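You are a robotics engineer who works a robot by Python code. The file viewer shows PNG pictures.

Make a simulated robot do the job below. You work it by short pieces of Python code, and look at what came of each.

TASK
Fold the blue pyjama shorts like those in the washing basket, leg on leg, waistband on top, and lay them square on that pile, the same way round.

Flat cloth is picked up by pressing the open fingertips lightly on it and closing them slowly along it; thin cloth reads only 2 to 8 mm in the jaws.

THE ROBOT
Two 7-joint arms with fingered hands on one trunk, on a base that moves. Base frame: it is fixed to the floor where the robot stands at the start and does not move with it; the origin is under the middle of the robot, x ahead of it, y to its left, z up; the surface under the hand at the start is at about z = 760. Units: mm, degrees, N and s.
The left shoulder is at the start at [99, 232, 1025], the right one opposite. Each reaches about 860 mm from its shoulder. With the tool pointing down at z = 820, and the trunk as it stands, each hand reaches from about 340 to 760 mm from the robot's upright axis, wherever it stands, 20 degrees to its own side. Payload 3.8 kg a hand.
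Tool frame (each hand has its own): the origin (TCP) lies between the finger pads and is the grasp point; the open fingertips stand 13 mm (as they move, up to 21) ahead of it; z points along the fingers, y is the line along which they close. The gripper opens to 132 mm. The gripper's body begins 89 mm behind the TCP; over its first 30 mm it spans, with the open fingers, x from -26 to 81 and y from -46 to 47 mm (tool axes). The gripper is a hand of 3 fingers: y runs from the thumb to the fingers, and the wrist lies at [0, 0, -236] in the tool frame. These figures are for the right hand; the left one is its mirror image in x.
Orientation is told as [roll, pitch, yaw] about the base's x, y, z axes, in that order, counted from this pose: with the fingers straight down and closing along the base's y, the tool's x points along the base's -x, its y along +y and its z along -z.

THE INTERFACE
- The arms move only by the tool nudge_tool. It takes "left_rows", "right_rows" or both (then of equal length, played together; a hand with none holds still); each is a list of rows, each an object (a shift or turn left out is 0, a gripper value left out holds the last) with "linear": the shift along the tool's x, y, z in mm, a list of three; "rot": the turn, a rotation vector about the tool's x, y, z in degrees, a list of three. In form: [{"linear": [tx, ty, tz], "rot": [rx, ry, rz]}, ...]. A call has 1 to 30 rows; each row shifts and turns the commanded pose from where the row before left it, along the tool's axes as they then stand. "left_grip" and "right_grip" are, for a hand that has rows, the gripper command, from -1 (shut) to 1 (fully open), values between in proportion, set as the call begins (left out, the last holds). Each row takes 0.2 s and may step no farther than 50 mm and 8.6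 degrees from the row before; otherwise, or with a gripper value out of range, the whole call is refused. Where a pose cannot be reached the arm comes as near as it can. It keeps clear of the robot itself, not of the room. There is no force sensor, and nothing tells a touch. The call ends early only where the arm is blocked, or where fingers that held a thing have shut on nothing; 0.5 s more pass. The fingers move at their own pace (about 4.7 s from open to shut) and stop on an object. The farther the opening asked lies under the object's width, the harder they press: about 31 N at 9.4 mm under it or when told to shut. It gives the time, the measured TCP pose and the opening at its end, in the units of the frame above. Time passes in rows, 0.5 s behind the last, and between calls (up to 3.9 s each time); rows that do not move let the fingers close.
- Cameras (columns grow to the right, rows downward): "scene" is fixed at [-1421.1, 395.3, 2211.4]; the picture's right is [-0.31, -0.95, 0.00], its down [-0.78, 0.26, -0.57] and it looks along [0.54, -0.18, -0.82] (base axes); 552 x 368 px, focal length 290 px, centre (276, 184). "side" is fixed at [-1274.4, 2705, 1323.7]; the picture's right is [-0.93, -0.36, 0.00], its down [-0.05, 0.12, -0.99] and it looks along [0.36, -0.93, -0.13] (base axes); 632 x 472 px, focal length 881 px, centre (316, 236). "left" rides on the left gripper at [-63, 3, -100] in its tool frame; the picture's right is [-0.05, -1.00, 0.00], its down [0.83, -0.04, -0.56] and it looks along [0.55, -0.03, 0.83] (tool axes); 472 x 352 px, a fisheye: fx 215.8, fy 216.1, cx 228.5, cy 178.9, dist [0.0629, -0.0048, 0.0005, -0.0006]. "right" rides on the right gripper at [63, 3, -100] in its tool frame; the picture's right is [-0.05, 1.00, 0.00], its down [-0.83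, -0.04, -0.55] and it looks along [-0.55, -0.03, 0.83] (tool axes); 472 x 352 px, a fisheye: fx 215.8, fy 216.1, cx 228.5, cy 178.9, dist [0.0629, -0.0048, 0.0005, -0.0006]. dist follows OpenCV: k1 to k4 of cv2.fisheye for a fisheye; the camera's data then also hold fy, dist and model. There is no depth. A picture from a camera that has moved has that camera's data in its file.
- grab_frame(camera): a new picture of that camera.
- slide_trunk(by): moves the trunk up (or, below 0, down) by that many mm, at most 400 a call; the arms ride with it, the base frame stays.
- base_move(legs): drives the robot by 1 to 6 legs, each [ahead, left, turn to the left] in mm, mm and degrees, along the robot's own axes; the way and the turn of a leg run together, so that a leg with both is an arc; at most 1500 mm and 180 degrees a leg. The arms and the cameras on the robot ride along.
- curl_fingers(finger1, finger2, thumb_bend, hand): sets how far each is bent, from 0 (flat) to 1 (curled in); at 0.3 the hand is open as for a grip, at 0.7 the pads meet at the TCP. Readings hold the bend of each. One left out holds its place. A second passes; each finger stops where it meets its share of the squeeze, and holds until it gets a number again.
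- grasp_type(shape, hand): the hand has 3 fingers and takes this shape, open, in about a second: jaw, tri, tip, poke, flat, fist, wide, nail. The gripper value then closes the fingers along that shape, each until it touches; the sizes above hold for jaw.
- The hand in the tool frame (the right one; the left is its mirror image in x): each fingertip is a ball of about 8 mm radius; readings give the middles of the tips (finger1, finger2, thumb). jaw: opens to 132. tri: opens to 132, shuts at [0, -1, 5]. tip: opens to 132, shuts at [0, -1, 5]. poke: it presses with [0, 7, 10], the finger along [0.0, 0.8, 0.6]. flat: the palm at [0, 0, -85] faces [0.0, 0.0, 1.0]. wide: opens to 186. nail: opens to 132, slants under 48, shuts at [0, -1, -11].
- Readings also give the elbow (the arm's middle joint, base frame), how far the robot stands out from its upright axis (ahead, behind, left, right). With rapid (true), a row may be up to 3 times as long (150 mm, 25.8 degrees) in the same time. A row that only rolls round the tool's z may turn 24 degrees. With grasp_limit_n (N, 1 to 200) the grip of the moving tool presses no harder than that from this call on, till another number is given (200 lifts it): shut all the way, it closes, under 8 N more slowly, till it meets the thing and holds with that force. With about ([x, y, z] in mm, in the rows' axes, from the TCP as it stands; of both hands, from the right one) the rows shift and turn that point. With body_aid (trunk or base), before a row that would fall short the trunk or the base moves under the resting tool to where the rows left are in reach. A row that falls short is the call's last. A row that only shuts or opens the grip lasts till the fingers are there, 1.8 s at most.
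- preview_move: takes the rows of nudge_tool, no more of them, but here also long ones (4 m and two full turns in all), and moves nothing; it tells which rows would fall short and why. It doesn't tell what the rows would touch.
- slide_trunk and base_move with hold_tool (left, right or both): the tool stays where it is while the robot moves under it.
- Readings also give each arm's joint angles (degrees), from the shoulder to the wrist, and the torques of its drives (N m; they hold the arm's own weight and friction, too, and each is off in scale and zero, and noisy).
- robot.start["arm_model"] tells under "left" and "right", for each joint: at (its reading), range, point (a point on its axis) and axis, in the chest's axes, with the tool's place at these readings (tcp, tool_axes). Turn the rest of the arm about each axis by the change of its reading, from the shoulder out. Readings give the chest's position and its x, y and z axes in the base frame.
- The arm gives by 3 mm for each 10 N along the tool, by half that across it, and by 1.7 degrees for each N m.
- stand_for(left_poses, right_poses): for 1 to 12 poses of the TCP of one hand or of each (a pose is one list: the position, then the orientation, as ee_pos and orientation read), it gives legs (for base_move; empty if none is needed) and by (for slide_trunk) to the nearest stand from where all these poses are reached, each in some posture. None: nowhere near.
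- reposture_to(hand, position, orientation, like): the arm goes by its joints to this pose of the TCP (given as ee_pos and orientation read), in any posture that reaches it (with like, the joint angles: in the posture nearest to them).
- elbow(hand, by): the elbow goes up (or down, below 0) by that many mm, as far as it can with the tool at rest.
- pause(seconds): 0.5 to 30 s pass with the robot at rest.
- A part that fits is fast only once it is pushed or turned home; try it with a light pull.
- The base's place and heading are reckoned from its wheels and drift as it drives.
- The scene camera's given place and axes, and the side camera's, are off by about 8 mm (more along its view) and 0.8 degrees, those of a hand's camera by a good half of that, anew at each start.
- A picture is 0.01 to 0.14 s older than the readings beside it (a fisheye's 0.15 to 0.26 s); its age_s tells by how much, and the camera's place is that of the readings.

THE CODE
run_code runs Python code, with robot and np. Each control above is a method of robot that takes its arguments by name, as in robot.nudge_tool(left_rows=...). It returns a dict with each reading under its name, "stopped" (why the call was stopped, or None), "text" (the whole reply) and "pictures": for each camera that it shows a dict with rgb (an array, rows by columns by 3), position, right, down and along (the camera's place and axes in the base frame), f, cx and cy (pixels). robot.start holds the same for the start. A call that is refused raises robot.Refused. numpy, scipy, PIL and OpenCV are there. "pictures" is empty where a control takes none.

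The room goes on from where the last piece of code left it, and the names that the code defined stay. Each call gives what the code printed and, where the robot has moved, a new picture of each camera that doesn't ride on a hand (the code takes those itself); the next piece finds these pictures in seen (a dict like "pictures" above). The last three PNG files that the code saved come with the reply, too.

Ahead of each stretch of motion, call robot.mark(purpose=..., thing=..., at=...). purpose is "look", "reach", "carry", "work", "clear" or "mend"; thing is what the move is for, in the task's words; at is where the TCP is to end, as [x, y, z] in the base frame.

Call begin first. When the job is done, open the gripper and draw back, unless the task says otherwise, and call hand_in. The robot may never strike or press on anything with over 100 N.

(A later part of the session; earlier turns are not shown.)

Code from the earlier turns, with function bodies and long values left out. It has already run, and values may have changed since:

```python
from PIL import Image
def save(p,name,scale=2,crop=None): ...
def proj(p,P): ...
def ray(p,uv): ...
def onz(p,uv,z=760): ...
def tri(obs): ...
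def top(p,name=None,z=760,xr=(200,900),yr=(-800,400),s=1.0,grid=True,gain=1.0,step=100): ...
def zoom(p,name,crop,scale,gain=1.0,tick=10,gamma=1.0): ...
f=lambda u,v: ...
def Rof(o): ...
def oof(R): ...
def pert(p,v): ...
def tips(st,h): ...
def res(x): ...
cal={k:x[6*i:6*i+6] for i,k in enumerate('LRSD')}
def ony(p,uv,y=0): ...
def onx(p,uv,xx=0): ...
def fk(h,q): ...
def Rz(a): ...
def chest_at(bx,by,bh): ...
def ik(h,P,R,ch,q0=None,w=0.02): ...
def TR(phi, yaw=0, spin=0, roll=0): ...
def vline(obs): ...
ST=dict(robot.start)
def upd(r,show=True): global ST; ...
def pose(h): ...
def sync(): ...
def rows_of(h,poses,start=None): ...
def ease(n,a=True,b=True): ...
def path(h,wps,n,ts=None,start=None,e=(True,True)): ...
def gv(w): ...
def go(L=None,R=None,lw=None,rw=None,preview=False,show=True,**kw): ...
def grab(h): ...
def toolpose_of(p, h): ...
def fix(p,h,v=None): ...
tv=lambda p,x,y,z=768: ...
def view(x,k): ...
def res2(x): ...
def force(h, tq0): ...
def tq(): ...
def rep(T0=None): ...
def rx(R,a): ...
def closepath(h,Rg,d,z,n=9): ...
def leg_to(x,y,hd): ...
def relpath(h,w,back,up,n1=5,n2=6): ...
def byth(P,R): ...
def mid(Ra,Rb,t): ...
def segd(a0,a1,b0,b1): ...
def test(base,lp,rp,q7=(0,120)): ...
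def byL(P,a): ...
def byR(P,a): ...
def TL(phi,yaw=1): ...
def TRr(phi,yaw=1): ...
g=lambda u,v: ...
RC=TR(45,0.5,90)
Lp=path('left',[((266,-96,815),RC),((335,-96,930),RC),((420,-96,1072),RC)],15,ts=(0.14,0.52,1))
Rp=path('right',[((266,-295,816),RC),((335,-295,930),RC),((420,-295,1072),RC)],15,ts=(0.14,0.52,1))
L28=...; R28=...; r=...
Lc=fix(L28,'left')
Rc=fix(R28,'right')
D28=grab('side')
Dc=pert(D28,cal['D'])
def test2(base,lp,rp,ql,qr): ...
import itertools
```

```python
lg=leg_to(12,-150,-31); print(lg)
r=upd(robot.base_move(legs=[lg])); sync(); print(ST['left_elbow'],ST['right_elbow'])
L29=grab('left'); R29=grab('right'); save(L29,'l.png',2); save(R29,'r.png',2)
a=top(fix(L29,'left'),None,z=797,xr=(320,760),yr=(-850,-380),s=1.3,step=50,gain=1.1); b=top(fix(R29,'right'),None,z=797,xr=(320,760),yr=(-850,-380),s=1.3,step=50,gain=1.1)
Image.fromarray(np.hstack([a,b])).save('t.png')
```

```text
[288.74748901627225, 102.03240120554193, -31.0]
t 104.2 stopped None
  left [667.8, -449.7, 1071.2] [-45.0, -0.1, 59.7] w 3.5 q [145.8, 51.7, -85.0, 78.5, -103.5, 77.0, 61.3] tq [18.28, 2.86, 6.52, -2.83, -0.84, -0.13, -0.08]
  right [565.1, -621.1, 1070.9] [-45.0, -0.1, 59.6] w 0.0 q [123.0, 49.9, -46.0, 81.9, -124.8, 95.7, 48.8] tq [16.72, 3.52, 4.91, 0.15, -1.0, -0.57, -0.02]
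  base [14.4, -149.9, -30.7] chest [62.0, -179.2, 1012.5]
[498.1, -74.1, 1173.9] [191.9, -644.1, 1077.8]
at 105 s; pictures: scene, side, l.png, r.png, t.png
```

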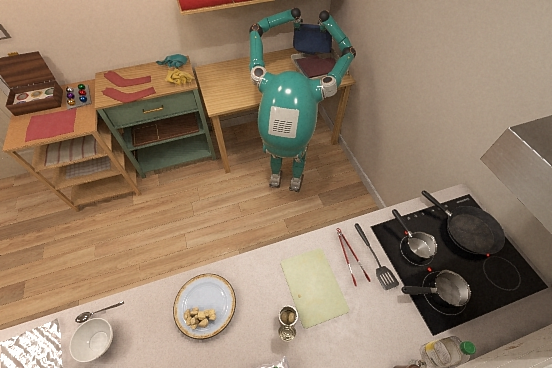

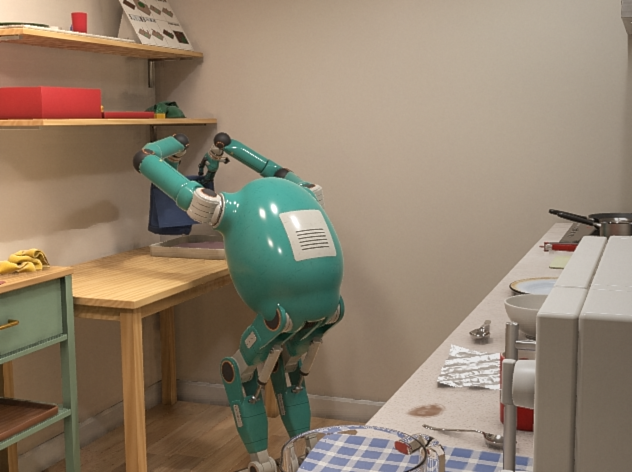

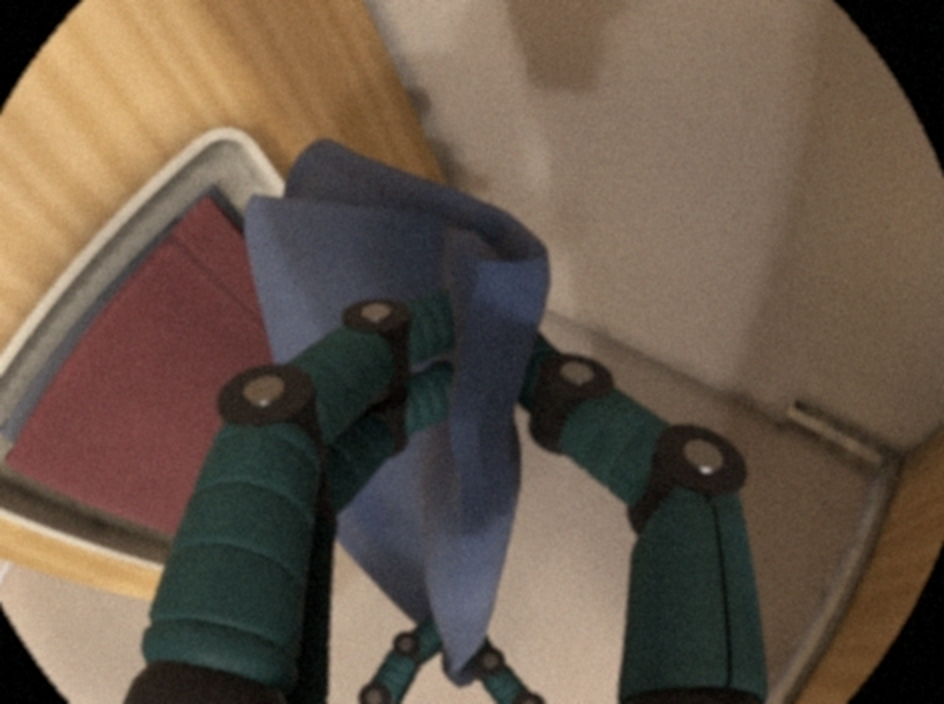

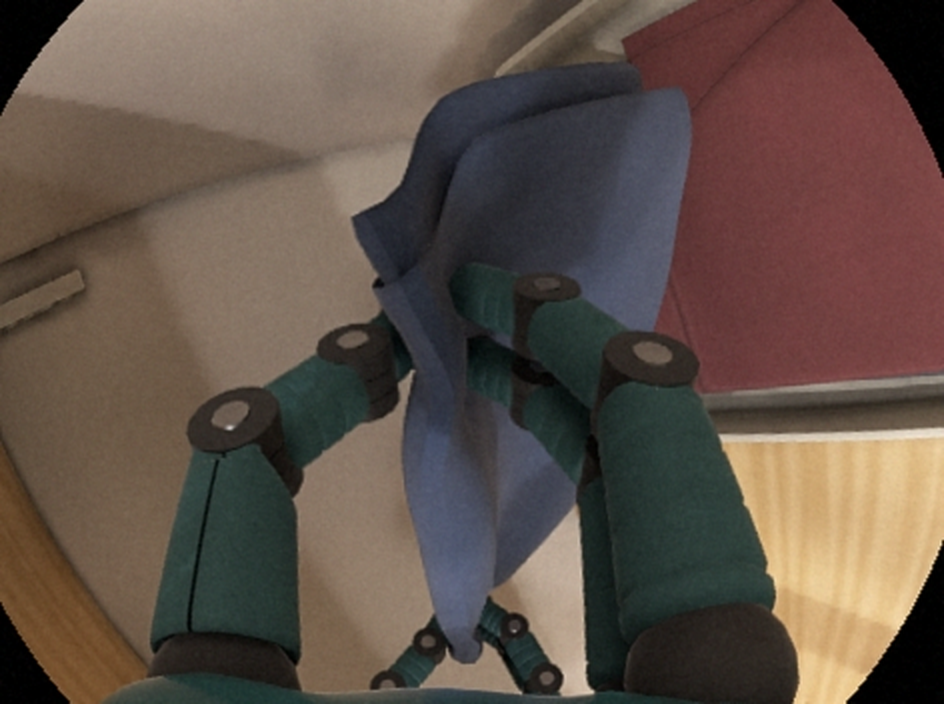

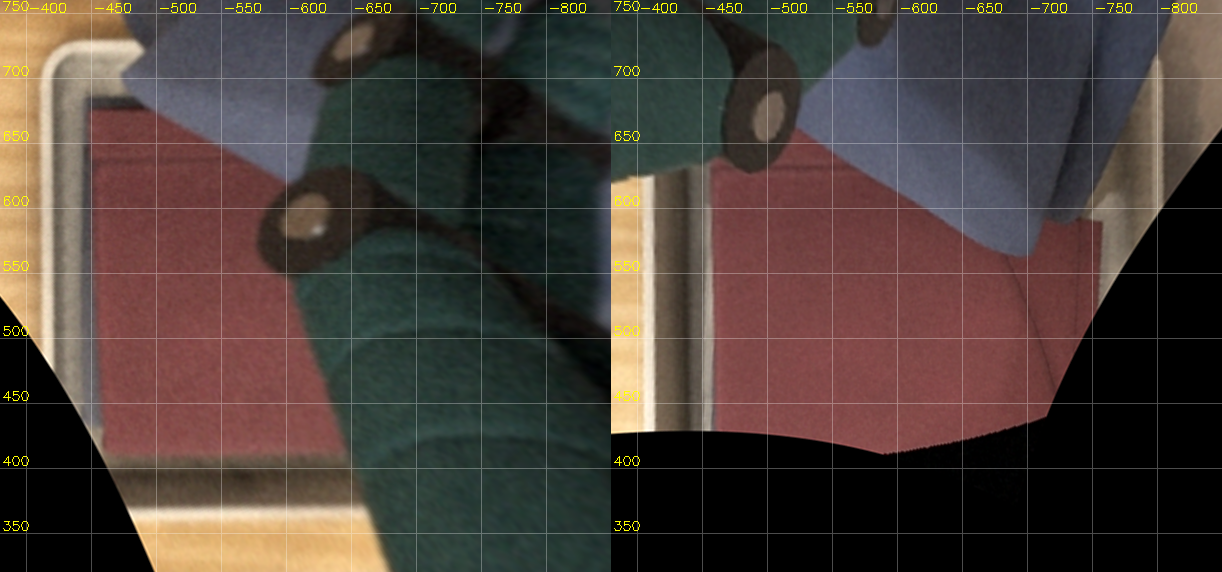

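```python
def pair(X,Z,ph,yaw=0.4,Y=-589.7):
    R=TR(ph,yaw,90); d=Rz(yaw)@np.array([0,99.7,0]); c=np.array([X,Y,Z],float)
    return (c+d,R),(c-d,R)
W=[pair(622,1062,46,-6,-580),pair(624,1028,46),pair(609,980,45)]
ts=(0.5,0.74,1)
Lp=path('left',[w[0] for w in W],13,ts=ts); Rp=path('right',[w[1] for w in W],13,ts=ts)
print([round(np.linalg.norm(a[0]-b[0])) for a,b in zip(Lp,Rp)])
r=go(Lp,Rp,preview=True)
if 'every row is in reach' in r['text']:
    r=go(Lp,Rp); print(ST['left_elbow'],ST['right_elbow'])
    L30=grab('left'); R30=grab('right'); save(L30,'l.png',2); save(R30,'r.png',2)
    a=top(fix(L30,'left'),None,z=797,xr=(320,760),yr=(-850,-380),s=1.3,step=50,gain=1.1); b=top(fix(R30,'right'),None,z=797,xr=(320,760),yr=(-850,-380),s=1.3,step=50,gain=1.1)
    Image.fromarray(np.hstack([a,b])).save('t.png')
```

```text
[199, 198, 197, 198, 198, 199, 199, 199, 199, 199, 199, 199, 199]
left_rows max 16.9 4.9
right_rows max 17.1 4.9
every row is in reach
left fingertips at the last pose, as now bent (base frame): [[607.0, -478.0, 973.0], [607.0, -502.0, 972.0], [621.0, -490.0, 988.0]]
right fingertips at the last pose, as now bent (base frame): [[609.0, -701.0, 971.0], [609.0, -677.0, 971.0], [623.0, -689.0, 987.0]]
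t 111.5 stopped None
  left [608.4, -489.9, 980.0] [-45.4, 0.1, 90.3] w 3.5 q [143.9, 28.9, -91.7, 67.8, -109.1, 94.1, 97.5] tq [19.75, 5.3, 5.87, -2.9, -0.63, 0.55, 0.08]
  right [609.8, -689.4, 980.2] [-45.1, -0.3, 90.2] w 0.0 q [110.2, 52.1, -39.3, 63.8, -107.2, 71.9, 0.8] tq [16.52, 5.23, 4.68, 1.68, -0.58, -0.96, -0.08]
  base [14.7, -149.9, -30.7] chest [62.1, -179.0, 1012.5]
[455.1, -192.1, 1145.1] [173.1, -666.1, 1019.0]
at 112 s; pictures: scene, side, l.png, r.png, t.png
```

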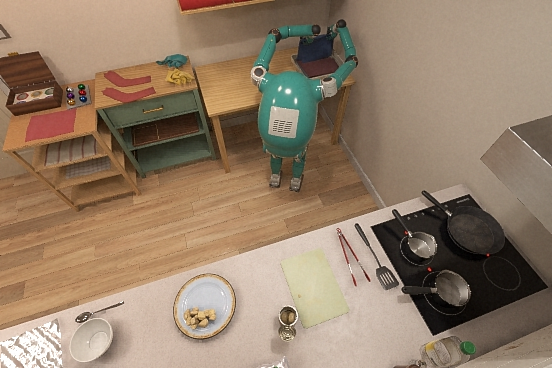

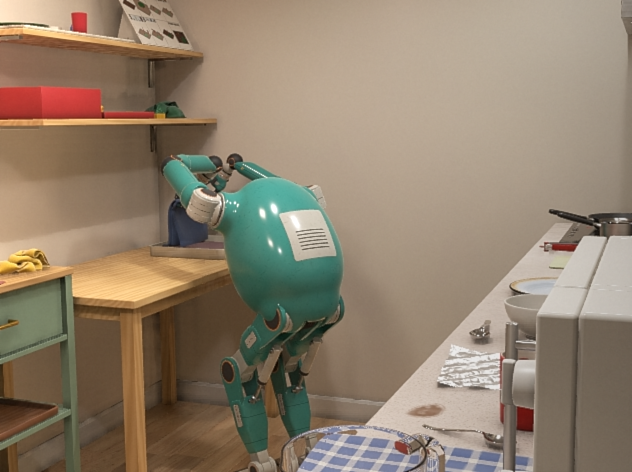

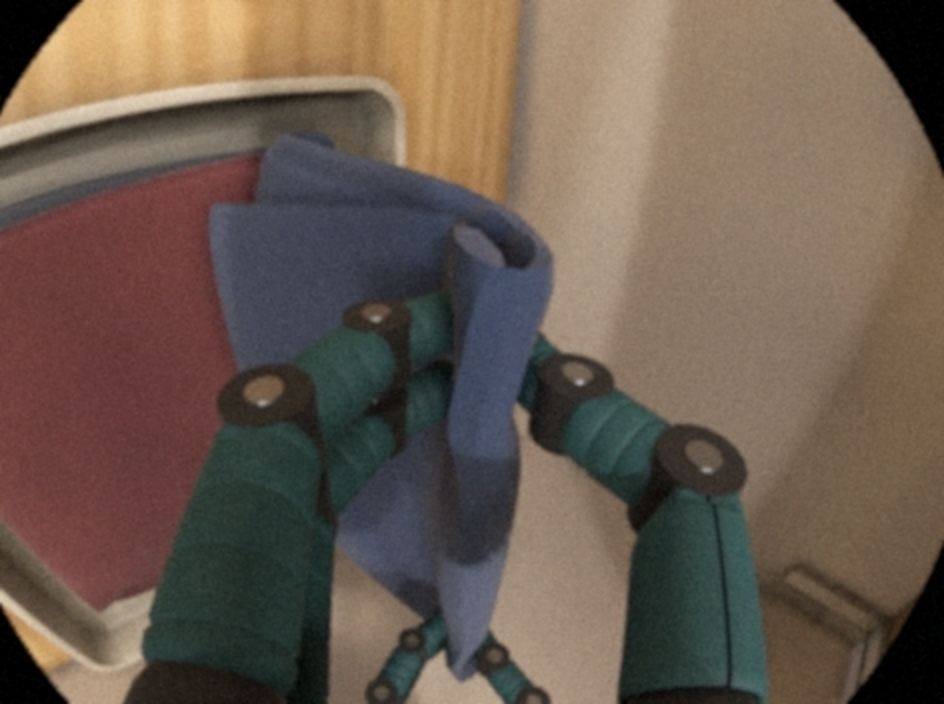

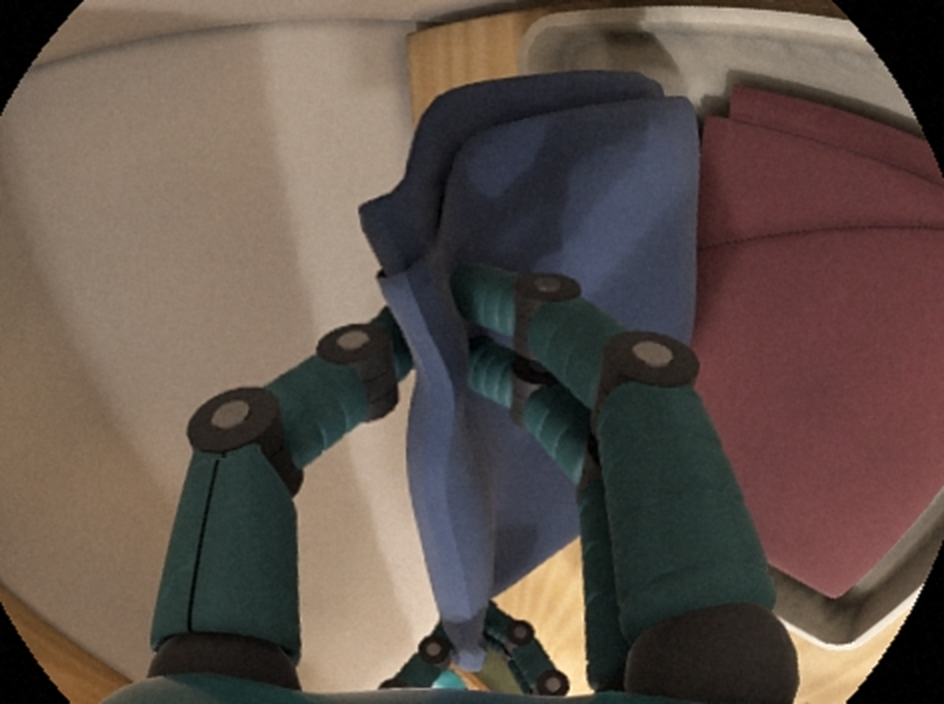

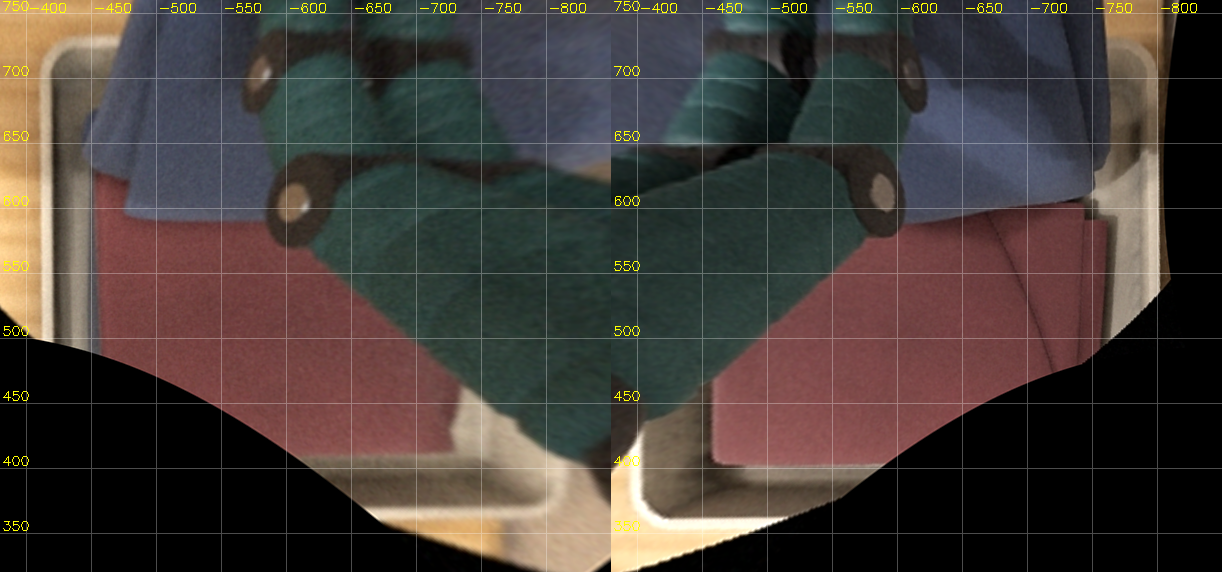

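```python
W=[pair(630,1022,47),pair(650,1036,48),pair(647,1020,48),pair(616,979,46)]
ts=(0.3,0.5,0.64,1)
Lp=path('left',[w[0] for w in W],13,ts=ts); Rp=path('right',[w[1] for w in W],13,ts=ts)
r=go(Lp,Rp,preview=True)
if 'every row is in reach' in r['text']:
    robot.mark(purpose='mend',thing='blue pyjama shorts (where the hems touch down)',at=[616,-490,979])
    r=go(Lp,Rp); print(ST['left_elbow'],ST['right_elbow'])
    L31=grab('left'); R31=grab('right'); save(L31,'l.png',2); save(R31,'r.png',2)
    a=top(fix(L31,'left'),None,z=797,xr=(320,760),yr=(-850,-380),s=1.3,step=50,gain=1.1); b=top(fix(R31,'right'),None,z=797,xr=(320,760),yr=(-850,-380),s=1.3,step=50,gain=1.1)
    Image.fromarray(np.hstack([a,b])).save('t.png')
```

```text
left_rows max 14.6 0.6
right_rows max 14.6 0.6
every row is in reach
left fingertips at the last pose, as now bent (base frame): [[614.0, -478.0, 972.0], [614.0, -502.0, 971.0], [627.0, -490.0, 987.0]]
right fingertips at the last pose, as now bent (base frame): [[616.0, -701.0, 970.0], [615.0, -677.0, 970.0], [629.0, -689.0, 986.0]]
t 116.2 stopped None
  left [614.5, -490.6, 978.7] [-46.3, 0.1, 90.4] w 3.5 q [143.4, 28.8, -91.8, 67.2, -110.4, 93.9, 97.3] tq [19.14, 4.83, 5.83, -2.45, -0.81, 0.52, 0.1]
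  right [616.3, -689.5, 978.7] [-46.1, 0.2, 90.5] w 0.0 q [110.3, 51.6, -39.9, 63.0, -107.3, 70.2, -0.1] tq [17.46, 5.11, 4.67, 1.81, -0.51, -0.96, -0.08]
  base [14.7, -150.0, -30.7] chest [62.0, -179.1, 1012.5]
[456.0, -193.0, 1142.0] [174.9, -665.0, 1019.0]
at 117 s; pictures: scene, side, l.png, r.png, t.png
```

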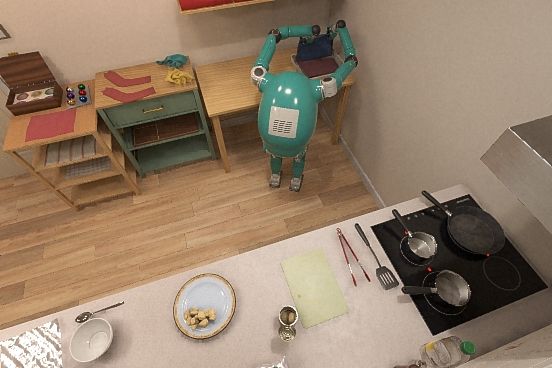

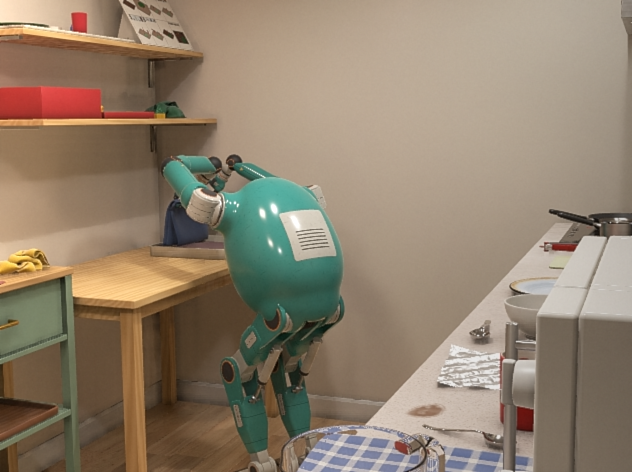

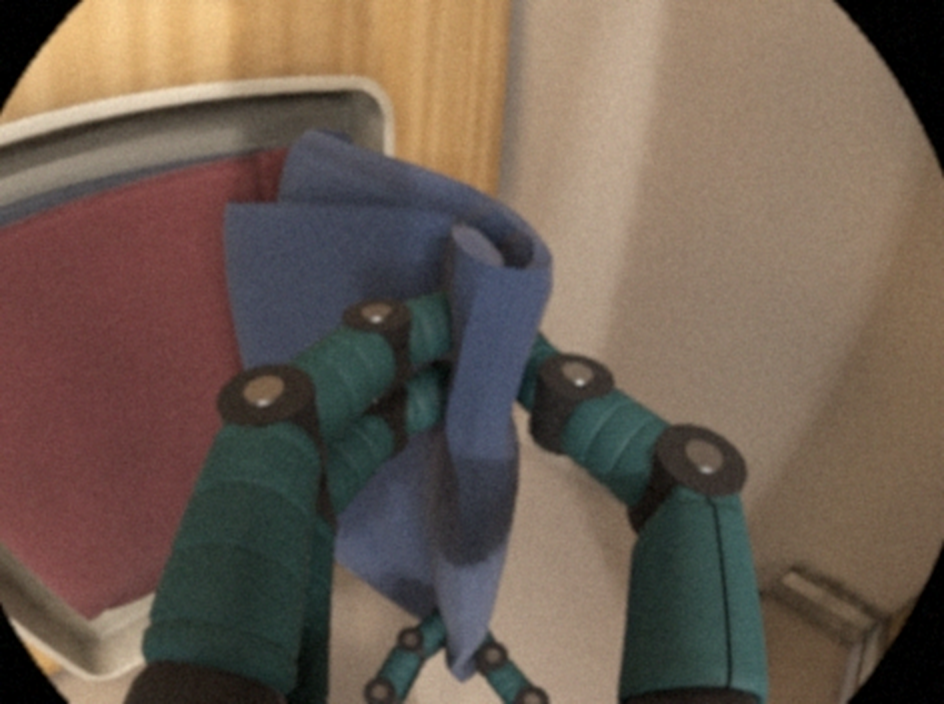

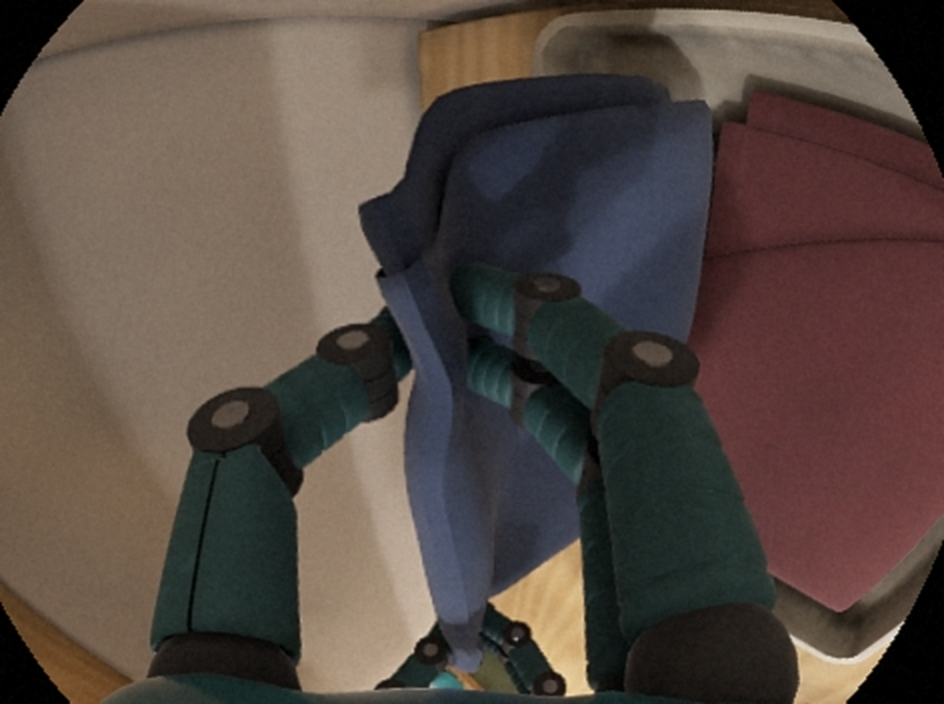

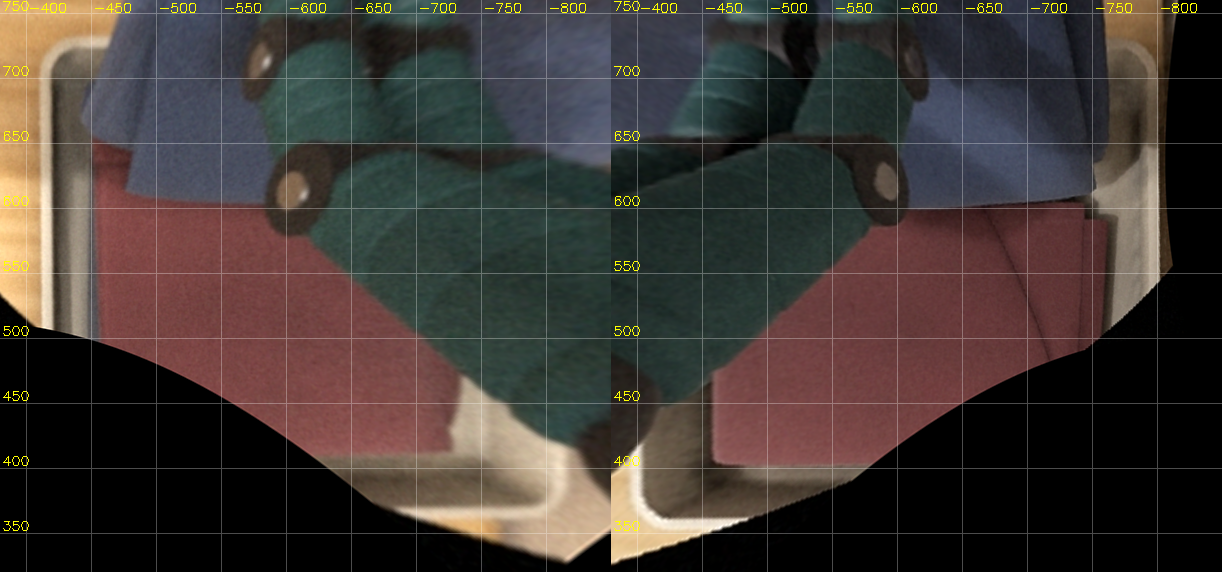

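```python
W=[pair(587,973,45),pair(541,936,43),pair(484,881,40),pair(446,842,37),pair(429,824,35)]
ts=(0.15,0.38,0.68,0.89,1)
Lp=path('left',[w[0] for w in W],20,ts=ts); Rp=path('right',[w[1] for w in W],20,ts=ts)
r=go(Lp,Rp,preview=True)
if 'every row is in reach' in r['text']:
    robot.mark(purpose='carry',thing='blue pyjama shorts (lay them on the pile)',at=[428,-490,824])
    r=go(Lp,Rp); print(ST['left_elbow'],ST['right_elbow']); rep()
    L32=grab('left'); R32=grab('right'); save(L32,'l.png',2); save(R32,'r.png',2)
    a=top(fix(L32,'left'),None,z=803,xr=(320,760),yr=(-850,-380),s=1.3,step=50,gain=1.2); b=top(fix(R32,'right'),None,z=803,xr=(320,760),yr=(-850,-380),s=1.3,step=50,gain=1.2)
    Image.fromarray(np.hstack([a,b])).save('t.png')
```

```text
left_rows max 17.6 0.9
right_rows max 17.6 0.9
every row is in reach
left fingertips at the last pose, as now bent (base frame): [[427.0, -478.0, 817.0], [425.0, -502.0, 816.0], [442.0, -490.0, 829.0]]
right fingertips at the last pose, as now bent (base frame): [[427.0, -701.0, 815.0], [428.0, -677.0, 816.0], [443.0, -689.0, 828.0]]
t 121.1 stopped None
  left [427.7, -490.9, 824.5] [-35.1, 0.0, 90.2] w 3.8 q [135.4, 18.0, -90.6, 86.3, -104.5, 97.2, 127.3] tq [16.86, 4.48, 6.33, -1.33, 0.1, 0.48, 0.02]
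  right [429.4, -689.4, 824.6] [-35.3, 0.0, 90.1] w 0.0 q [76.6, 76.5, -33.1, 104.7, -103.5, 66.6, 13.5] tq [10.33, 8.71, 5.38, 0.23, -0.7, -0.21, 0.01]
  base [14.7, -150.0, -30.7] chest [62.2, -179.1, 1012.4]
[435.9, -238.0, 1084.2] [0.8, -725.0, 964.0]
left err [-0.6 -0.9  0.5] F None tips [[-12.5, 5.1, 5.2], [12.4, 6.3, 5.2], [0.8, -14.9, 3.8]] [0.71, 0.71, 0.66] w 3.8
right err [-0.3 -0.   0.6] F None tips [[12.3, 7.0, 6.5], [-12.1, 7.5, 5.9], [0.3, -14.3, 4.3]] [0.7, 0.7, 0.69] w 0.0
at 121 s; pictures: scene, side, l.png, r.png, t.png
```

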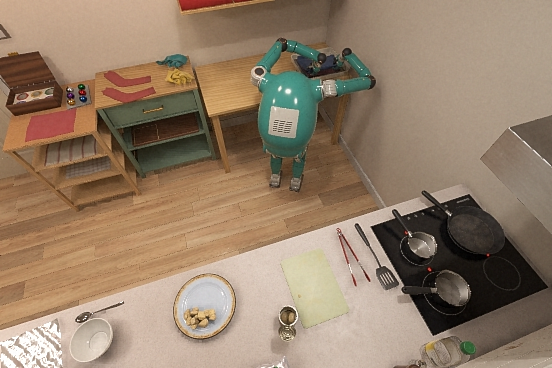

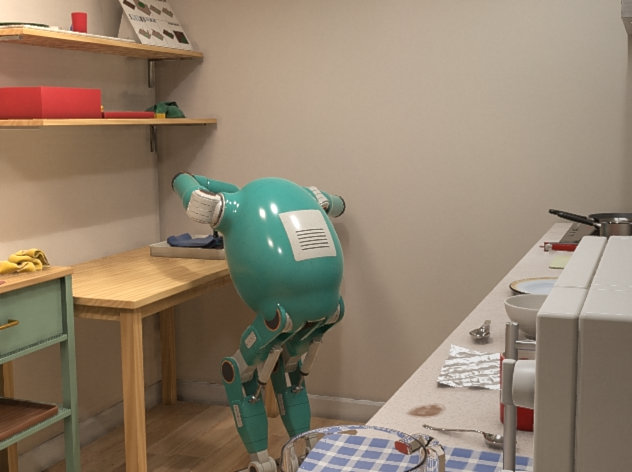

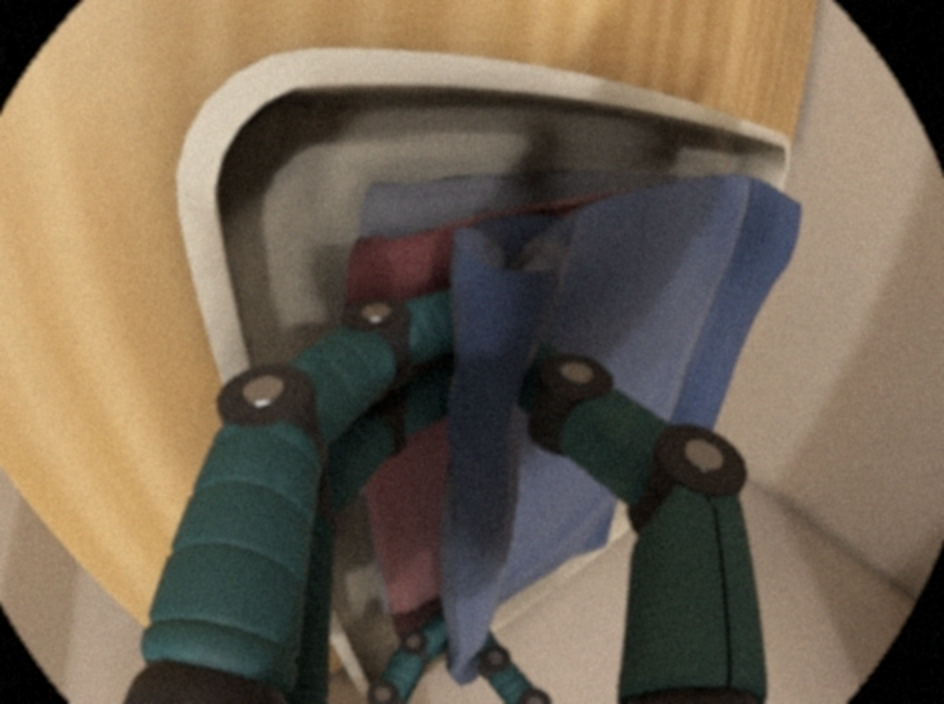

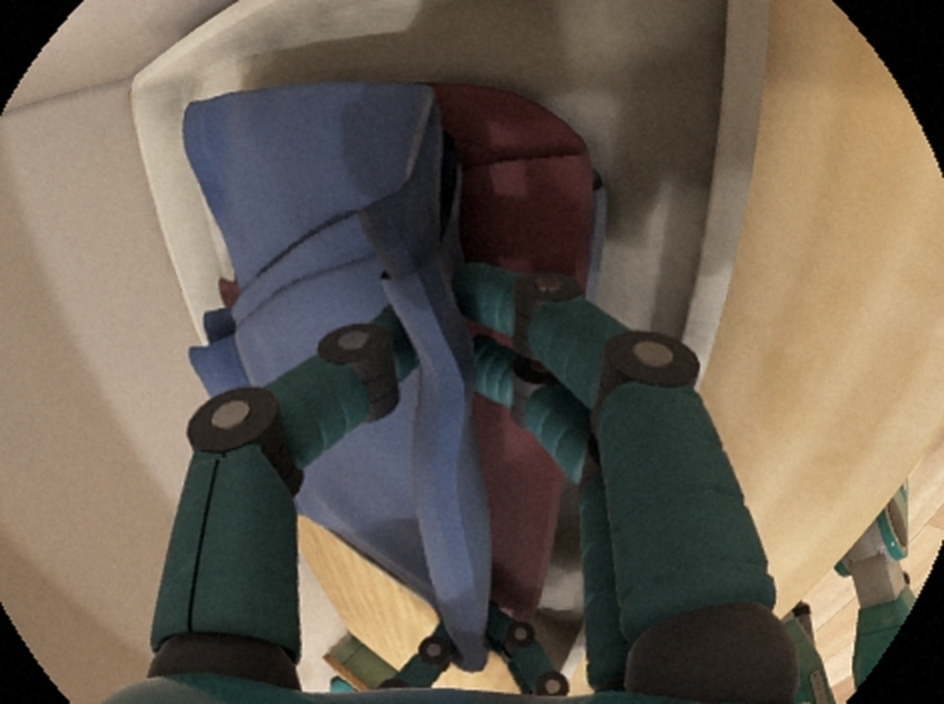

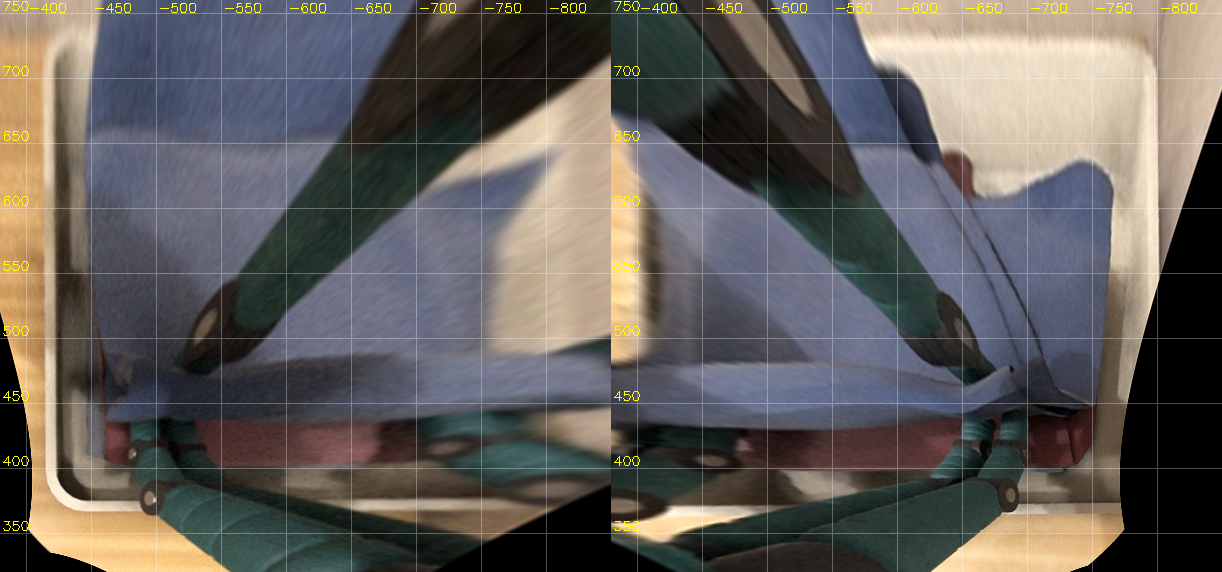

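```python
W=[pair(428,833,35),pair(396,846,35),pair(380,905,30)]
ts=(0.42,0.7,1)
Lp=path('left',[w[0] for w in W],17,ts=ts,e=(False,True)); Rp=path('right',[w[1] for w in W],17,ts=ts,e=(False,True))
r=go(Lp,Rp,preview=True)
if 'every row is in reach' in r['text']:
    robot.mark(purpose='clear',thing='blue pyjama shorts',at=[380,-490,905])
    r=go(Lp,Rp,lw=46,rw=46); print(ST['left_elbow'],ST['right_elbow'])
    L33=grab('left'); R33=grab('right'); save(L33,'l.png',2); save(R33,'r.png',2)
    a=top(fix(L33,'left'),None,z=810,xr=(320,760),yr=(-850,-380),s=1.3,step=50,gain=1.2); b=top(fix(R33,'right'),None,z=810,xr=(320,760),yr=(-850,-380),s=1.3,step=50,gain=1.2)
    Image.fromarray(np.hstack([a,b])).save('t.png')
```

```text
left_rows max 10.2 0.9
right_rows max 10.2 0.9
every row is in reach
left fingertips at the last pose, as now bent (base frame): [[376.0, -478.0, 898.0], [376.0, -502.0, 898.0], [393.0, -490.0, 909.0]]
right fingertips at the last pose, as now bent (base frame): [[377.0, -701.0, 897.0], [377.0, -677.0, 897.0], [395.0, -689.0, 908.0]]
t 125.9 stopped None
  left [378.5, -490.1, 905.8] [-30.0, 0.0, 90.4] w 47.3 q [144.7, 18.3, -84.9, 85.3, -91.7, 100.5, 126.4] tq [16.52, 5.65, 5.83, -2.54, -0.27, 0.39, 0.0]
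  right [380.3, -689.7, 906.1] [-30.0, -0.1, 90.4] w 47.0 q [83.1, 84.1, -28.4, 107.0, -91.4, 79.6, 12.8] tq [9.71, 7.24, 5.45, -0.26, -0.27, -0.56, -0.06]
  base [14.7, -150.0, -30.7] chest [61.9, -179.1, 1012.6]
[415.1, -236.0, 1139.0] [-17.9, -728.9, 1012.1]
at 126 s; pictures: scene, side, l.png, r.png, t.png
```

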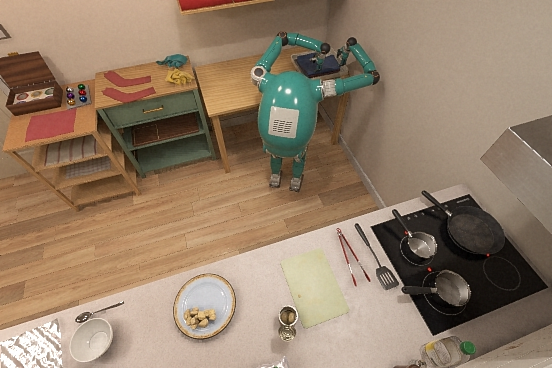

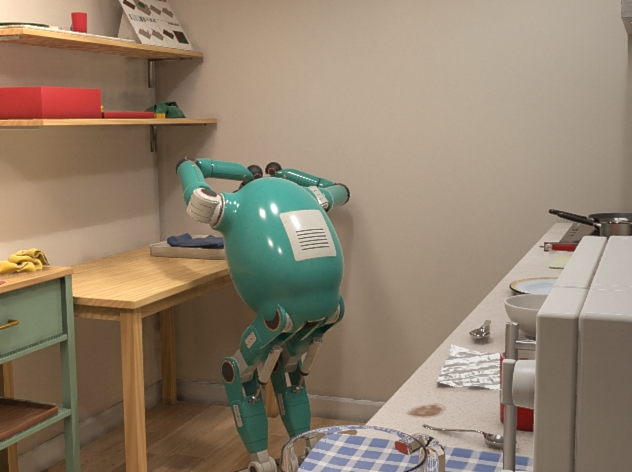

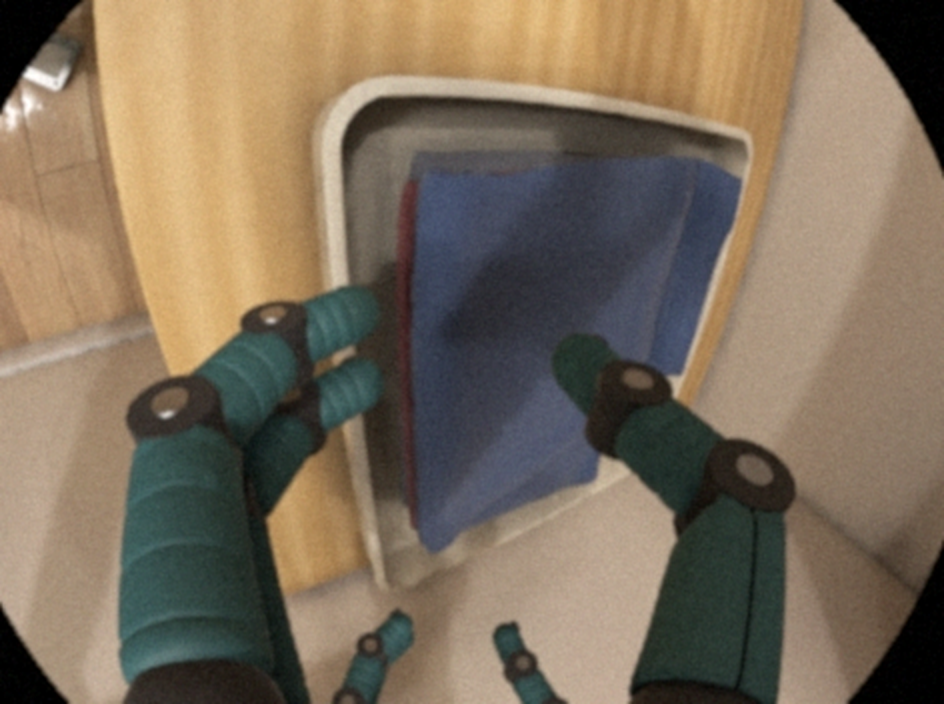

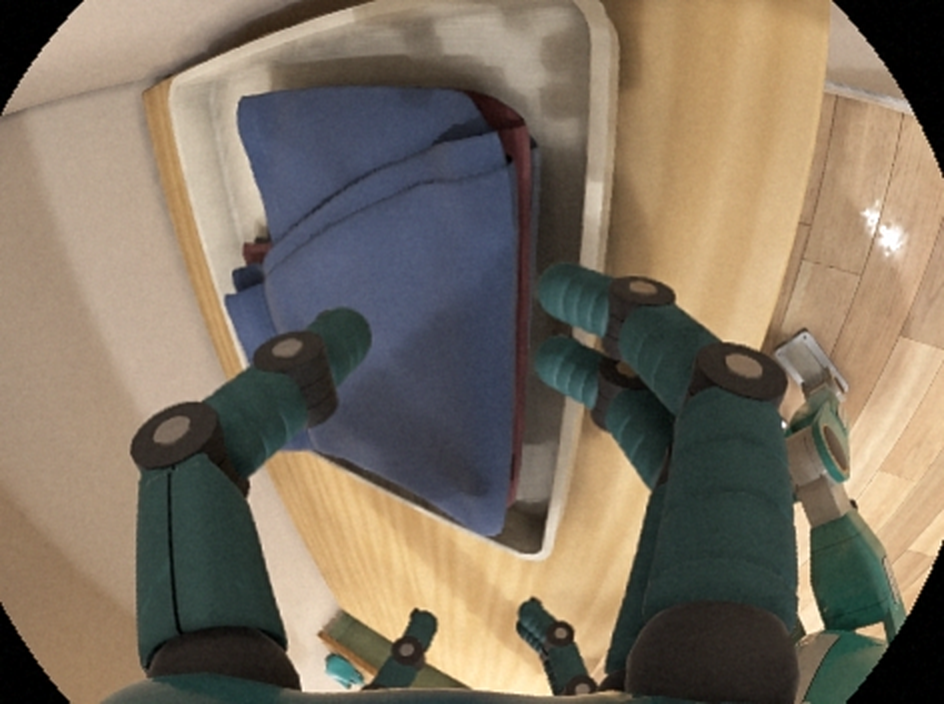

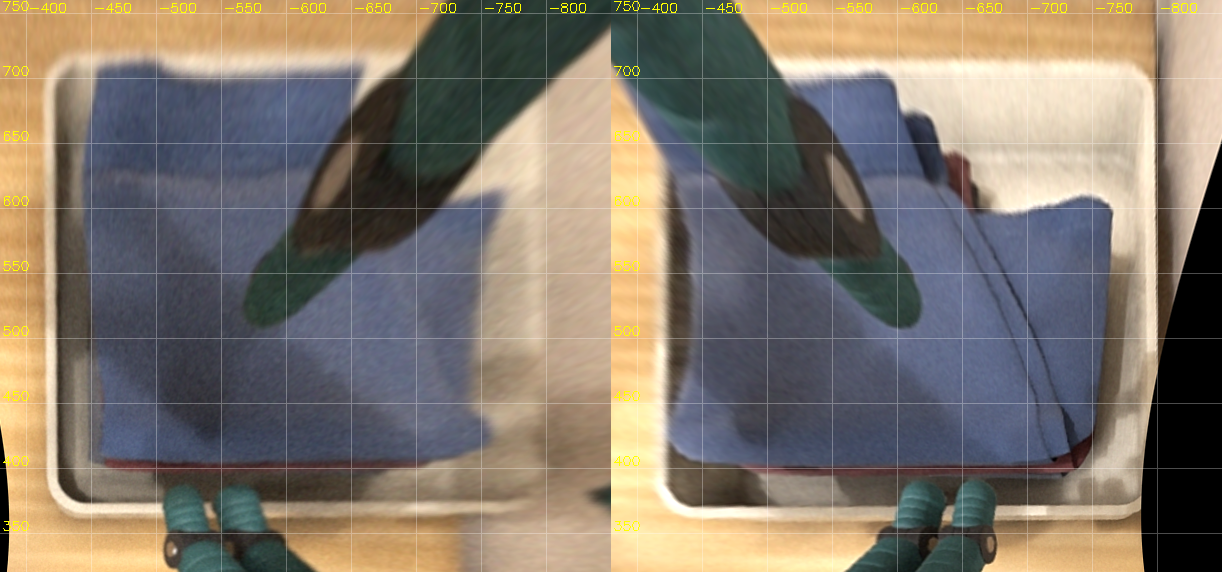

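```python
Lc=fix(L33,'left'); Rc=fix(R33,'right'); D33=grab('side')
zoom(D33,'z2.png',(140,220,240,268),12,gamma=0.7,tick=5)
zoom(L33,'z1.png',(290,60,390,260),5,gamma=0.7)
zoom(R33,'z3.png',(90,30,200,240),5,gamma=0.7)
print('waist side corner',tri([(Lc,g(682,373)),(Rc,g(226,296))]))
print('hem corner',tri([(Lc,g(595,482)),(Rc,g(240,100))]))
print('fold side corner',tri([(Lc,g(436,550)),(Rc,g(497,133))]))
print('fold left corner',tri([(Lc,g(424,173)),(Rc,g(497,533))]))
```

```text
waist side corner (array([ 643.31, -618.1 ,  838.14]), [array([-1.2, -0.4]), array([-1.3,  0.5])])
hem corner (array([ 605.82, -763.37,  811.03]), [array([-1.8, -0.6]), array([-2.8,  0.7])])
fold side corner (array([ 412.68, -732.65,  819.56]), [array([-2.7,  0.1]), array([-5.1,  0.2])])
fold left corner (array([ 405.09, -455.47,  820.64]), [array([-0.3, -0. ]), array([-0.2, -0. ])])
at 126 s; pictures: z2.png, z1.png, z3.png
```

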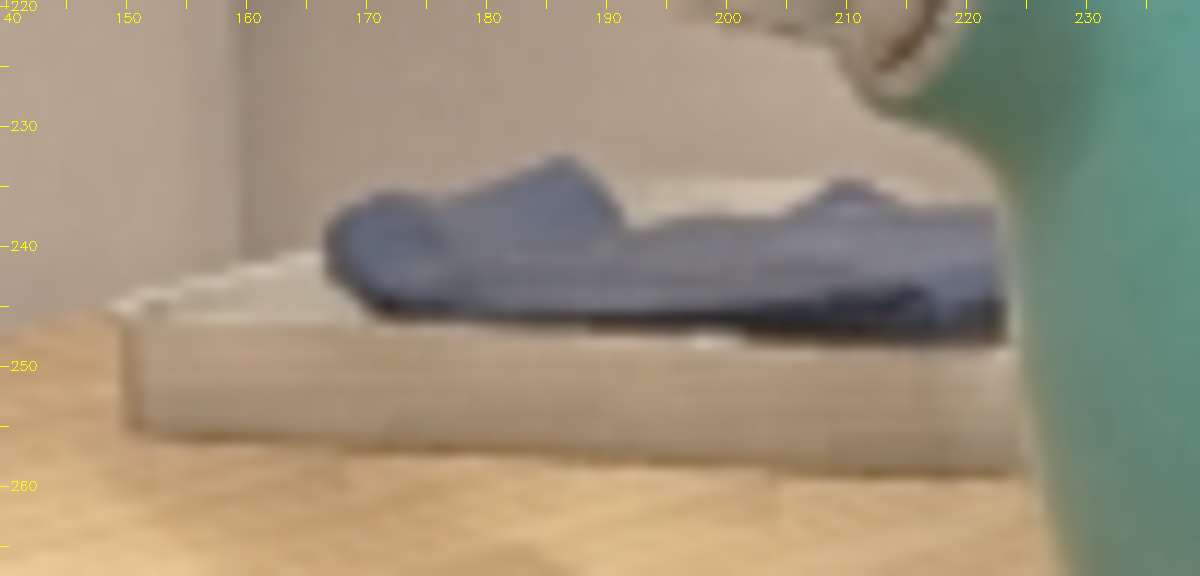

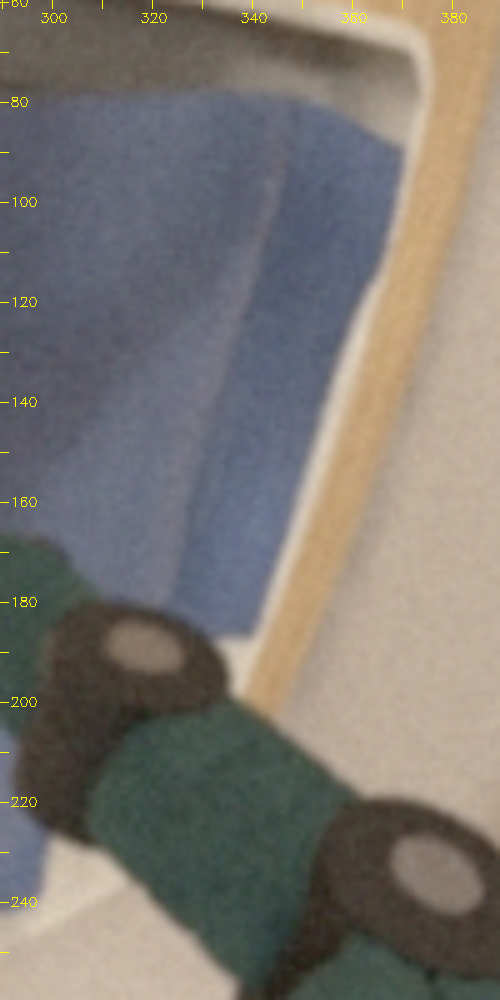

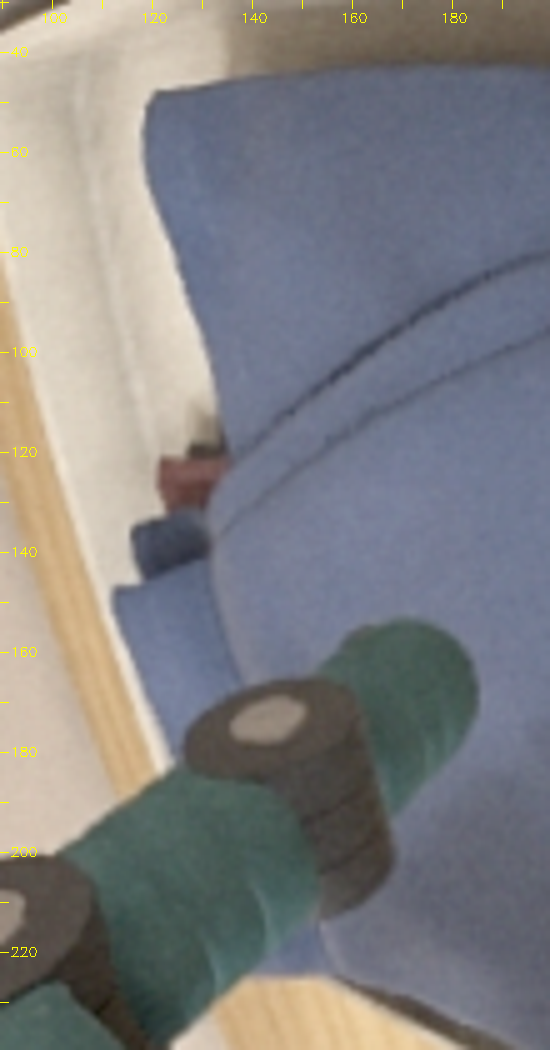

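```python
FT=np.array([0,31.5,5.])
def byF(P,ph): R=TR(ph,0.4,90); return (np.array(P,float)-R@FT,R)
def press(y,y0): return [byF((540,(y*0.85+y0*0.15),872),38),byF((618,y,842),40),byF((640,y,827),40),byF((650,y,806),40)]
ts=(0.42,0.68,0.84,1)
Lp=path('left',press(-482,-490),17,ts=ts); Rp=path('right',press(-604,-690),17,ts=ts)
r=go(Lp,Rp,preview=True)
if 'every row is in reach' in r['text']:
    robot.mark(purpose='work',thing='blue pyjama shorts (press the waistband flat)',at=[float(v) for v in Lp[-1][0]])
    r=go(Lp,Rp); rep(); print(ST['left_elbow'],ST['right_elbow'])
    L34=grab('left'); R34=grab('right'); save(L34,'l.png',2); save(R34,'r.png',2)
    zoom(grab('side'),'z2.png',(140,210,240,268),12,gamma=0.7,tick=5)
```

```text
left_rows max 29.0 1.4
right_rows max 30.7 1.4
every row is in reach
left fingertips at the last pose, as now bent (base frame): [[650.0, -470.0, 806.0], [649.0, -494.0, 806.0], [698.0, -482.0, 848.0]]
right fingertips at the last pose, as now bent (base frame): [[650.0, -616.0, 806.0], [650.0, -592.0, 806.0], [698.0, -604.0, 847.0]]
t 129.8 stopped None
  left [667.7, -482.3, 833.7] [-39.7, 0.2, 90.4] w 46.4 q [130.4, 28.4, -96.6, 61.1, -111.9, 79.9, 96.9] tq [17.05, 3.43, 4.25, -2.08, -0.06, -0.07, 0.04]
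  right [669.2, -604.2, 833.5] [-39.9, 0.0, 90.5] w 46.4 q [105.1, 36.7, -46.6, 56.9, -117.1, 62.9, 6.7] tq [15.31, 2.71, 2.51, 1.67, -0.2, -0.48, -0.05]
  base [14.7, -149.9, -30.7] chest [61.0, -178.5, 1013.1]
left err [-3.22 -0.45  3.62] F None tips [[-12.5, 28.2, 4.7], [12.0, 29.4, 4.9], [0.7, -32.8, 3.7]] [0.57, 0.57, 0.55] w 46.4
right err [-1.72 -0.35  3.42] F None tips [[12.6, 30.0, 4.3], [-11.9, 30.1, 4.5], [-0.1, -31.6, 3.6]] [0.57, 0.57, 0.56] w 46.4
[481.0, -190.9, 1067.1] [223.9, -612.0, 961.2]
at 130 s; pictures: scene, side, l.png, r.png, z2.png
```

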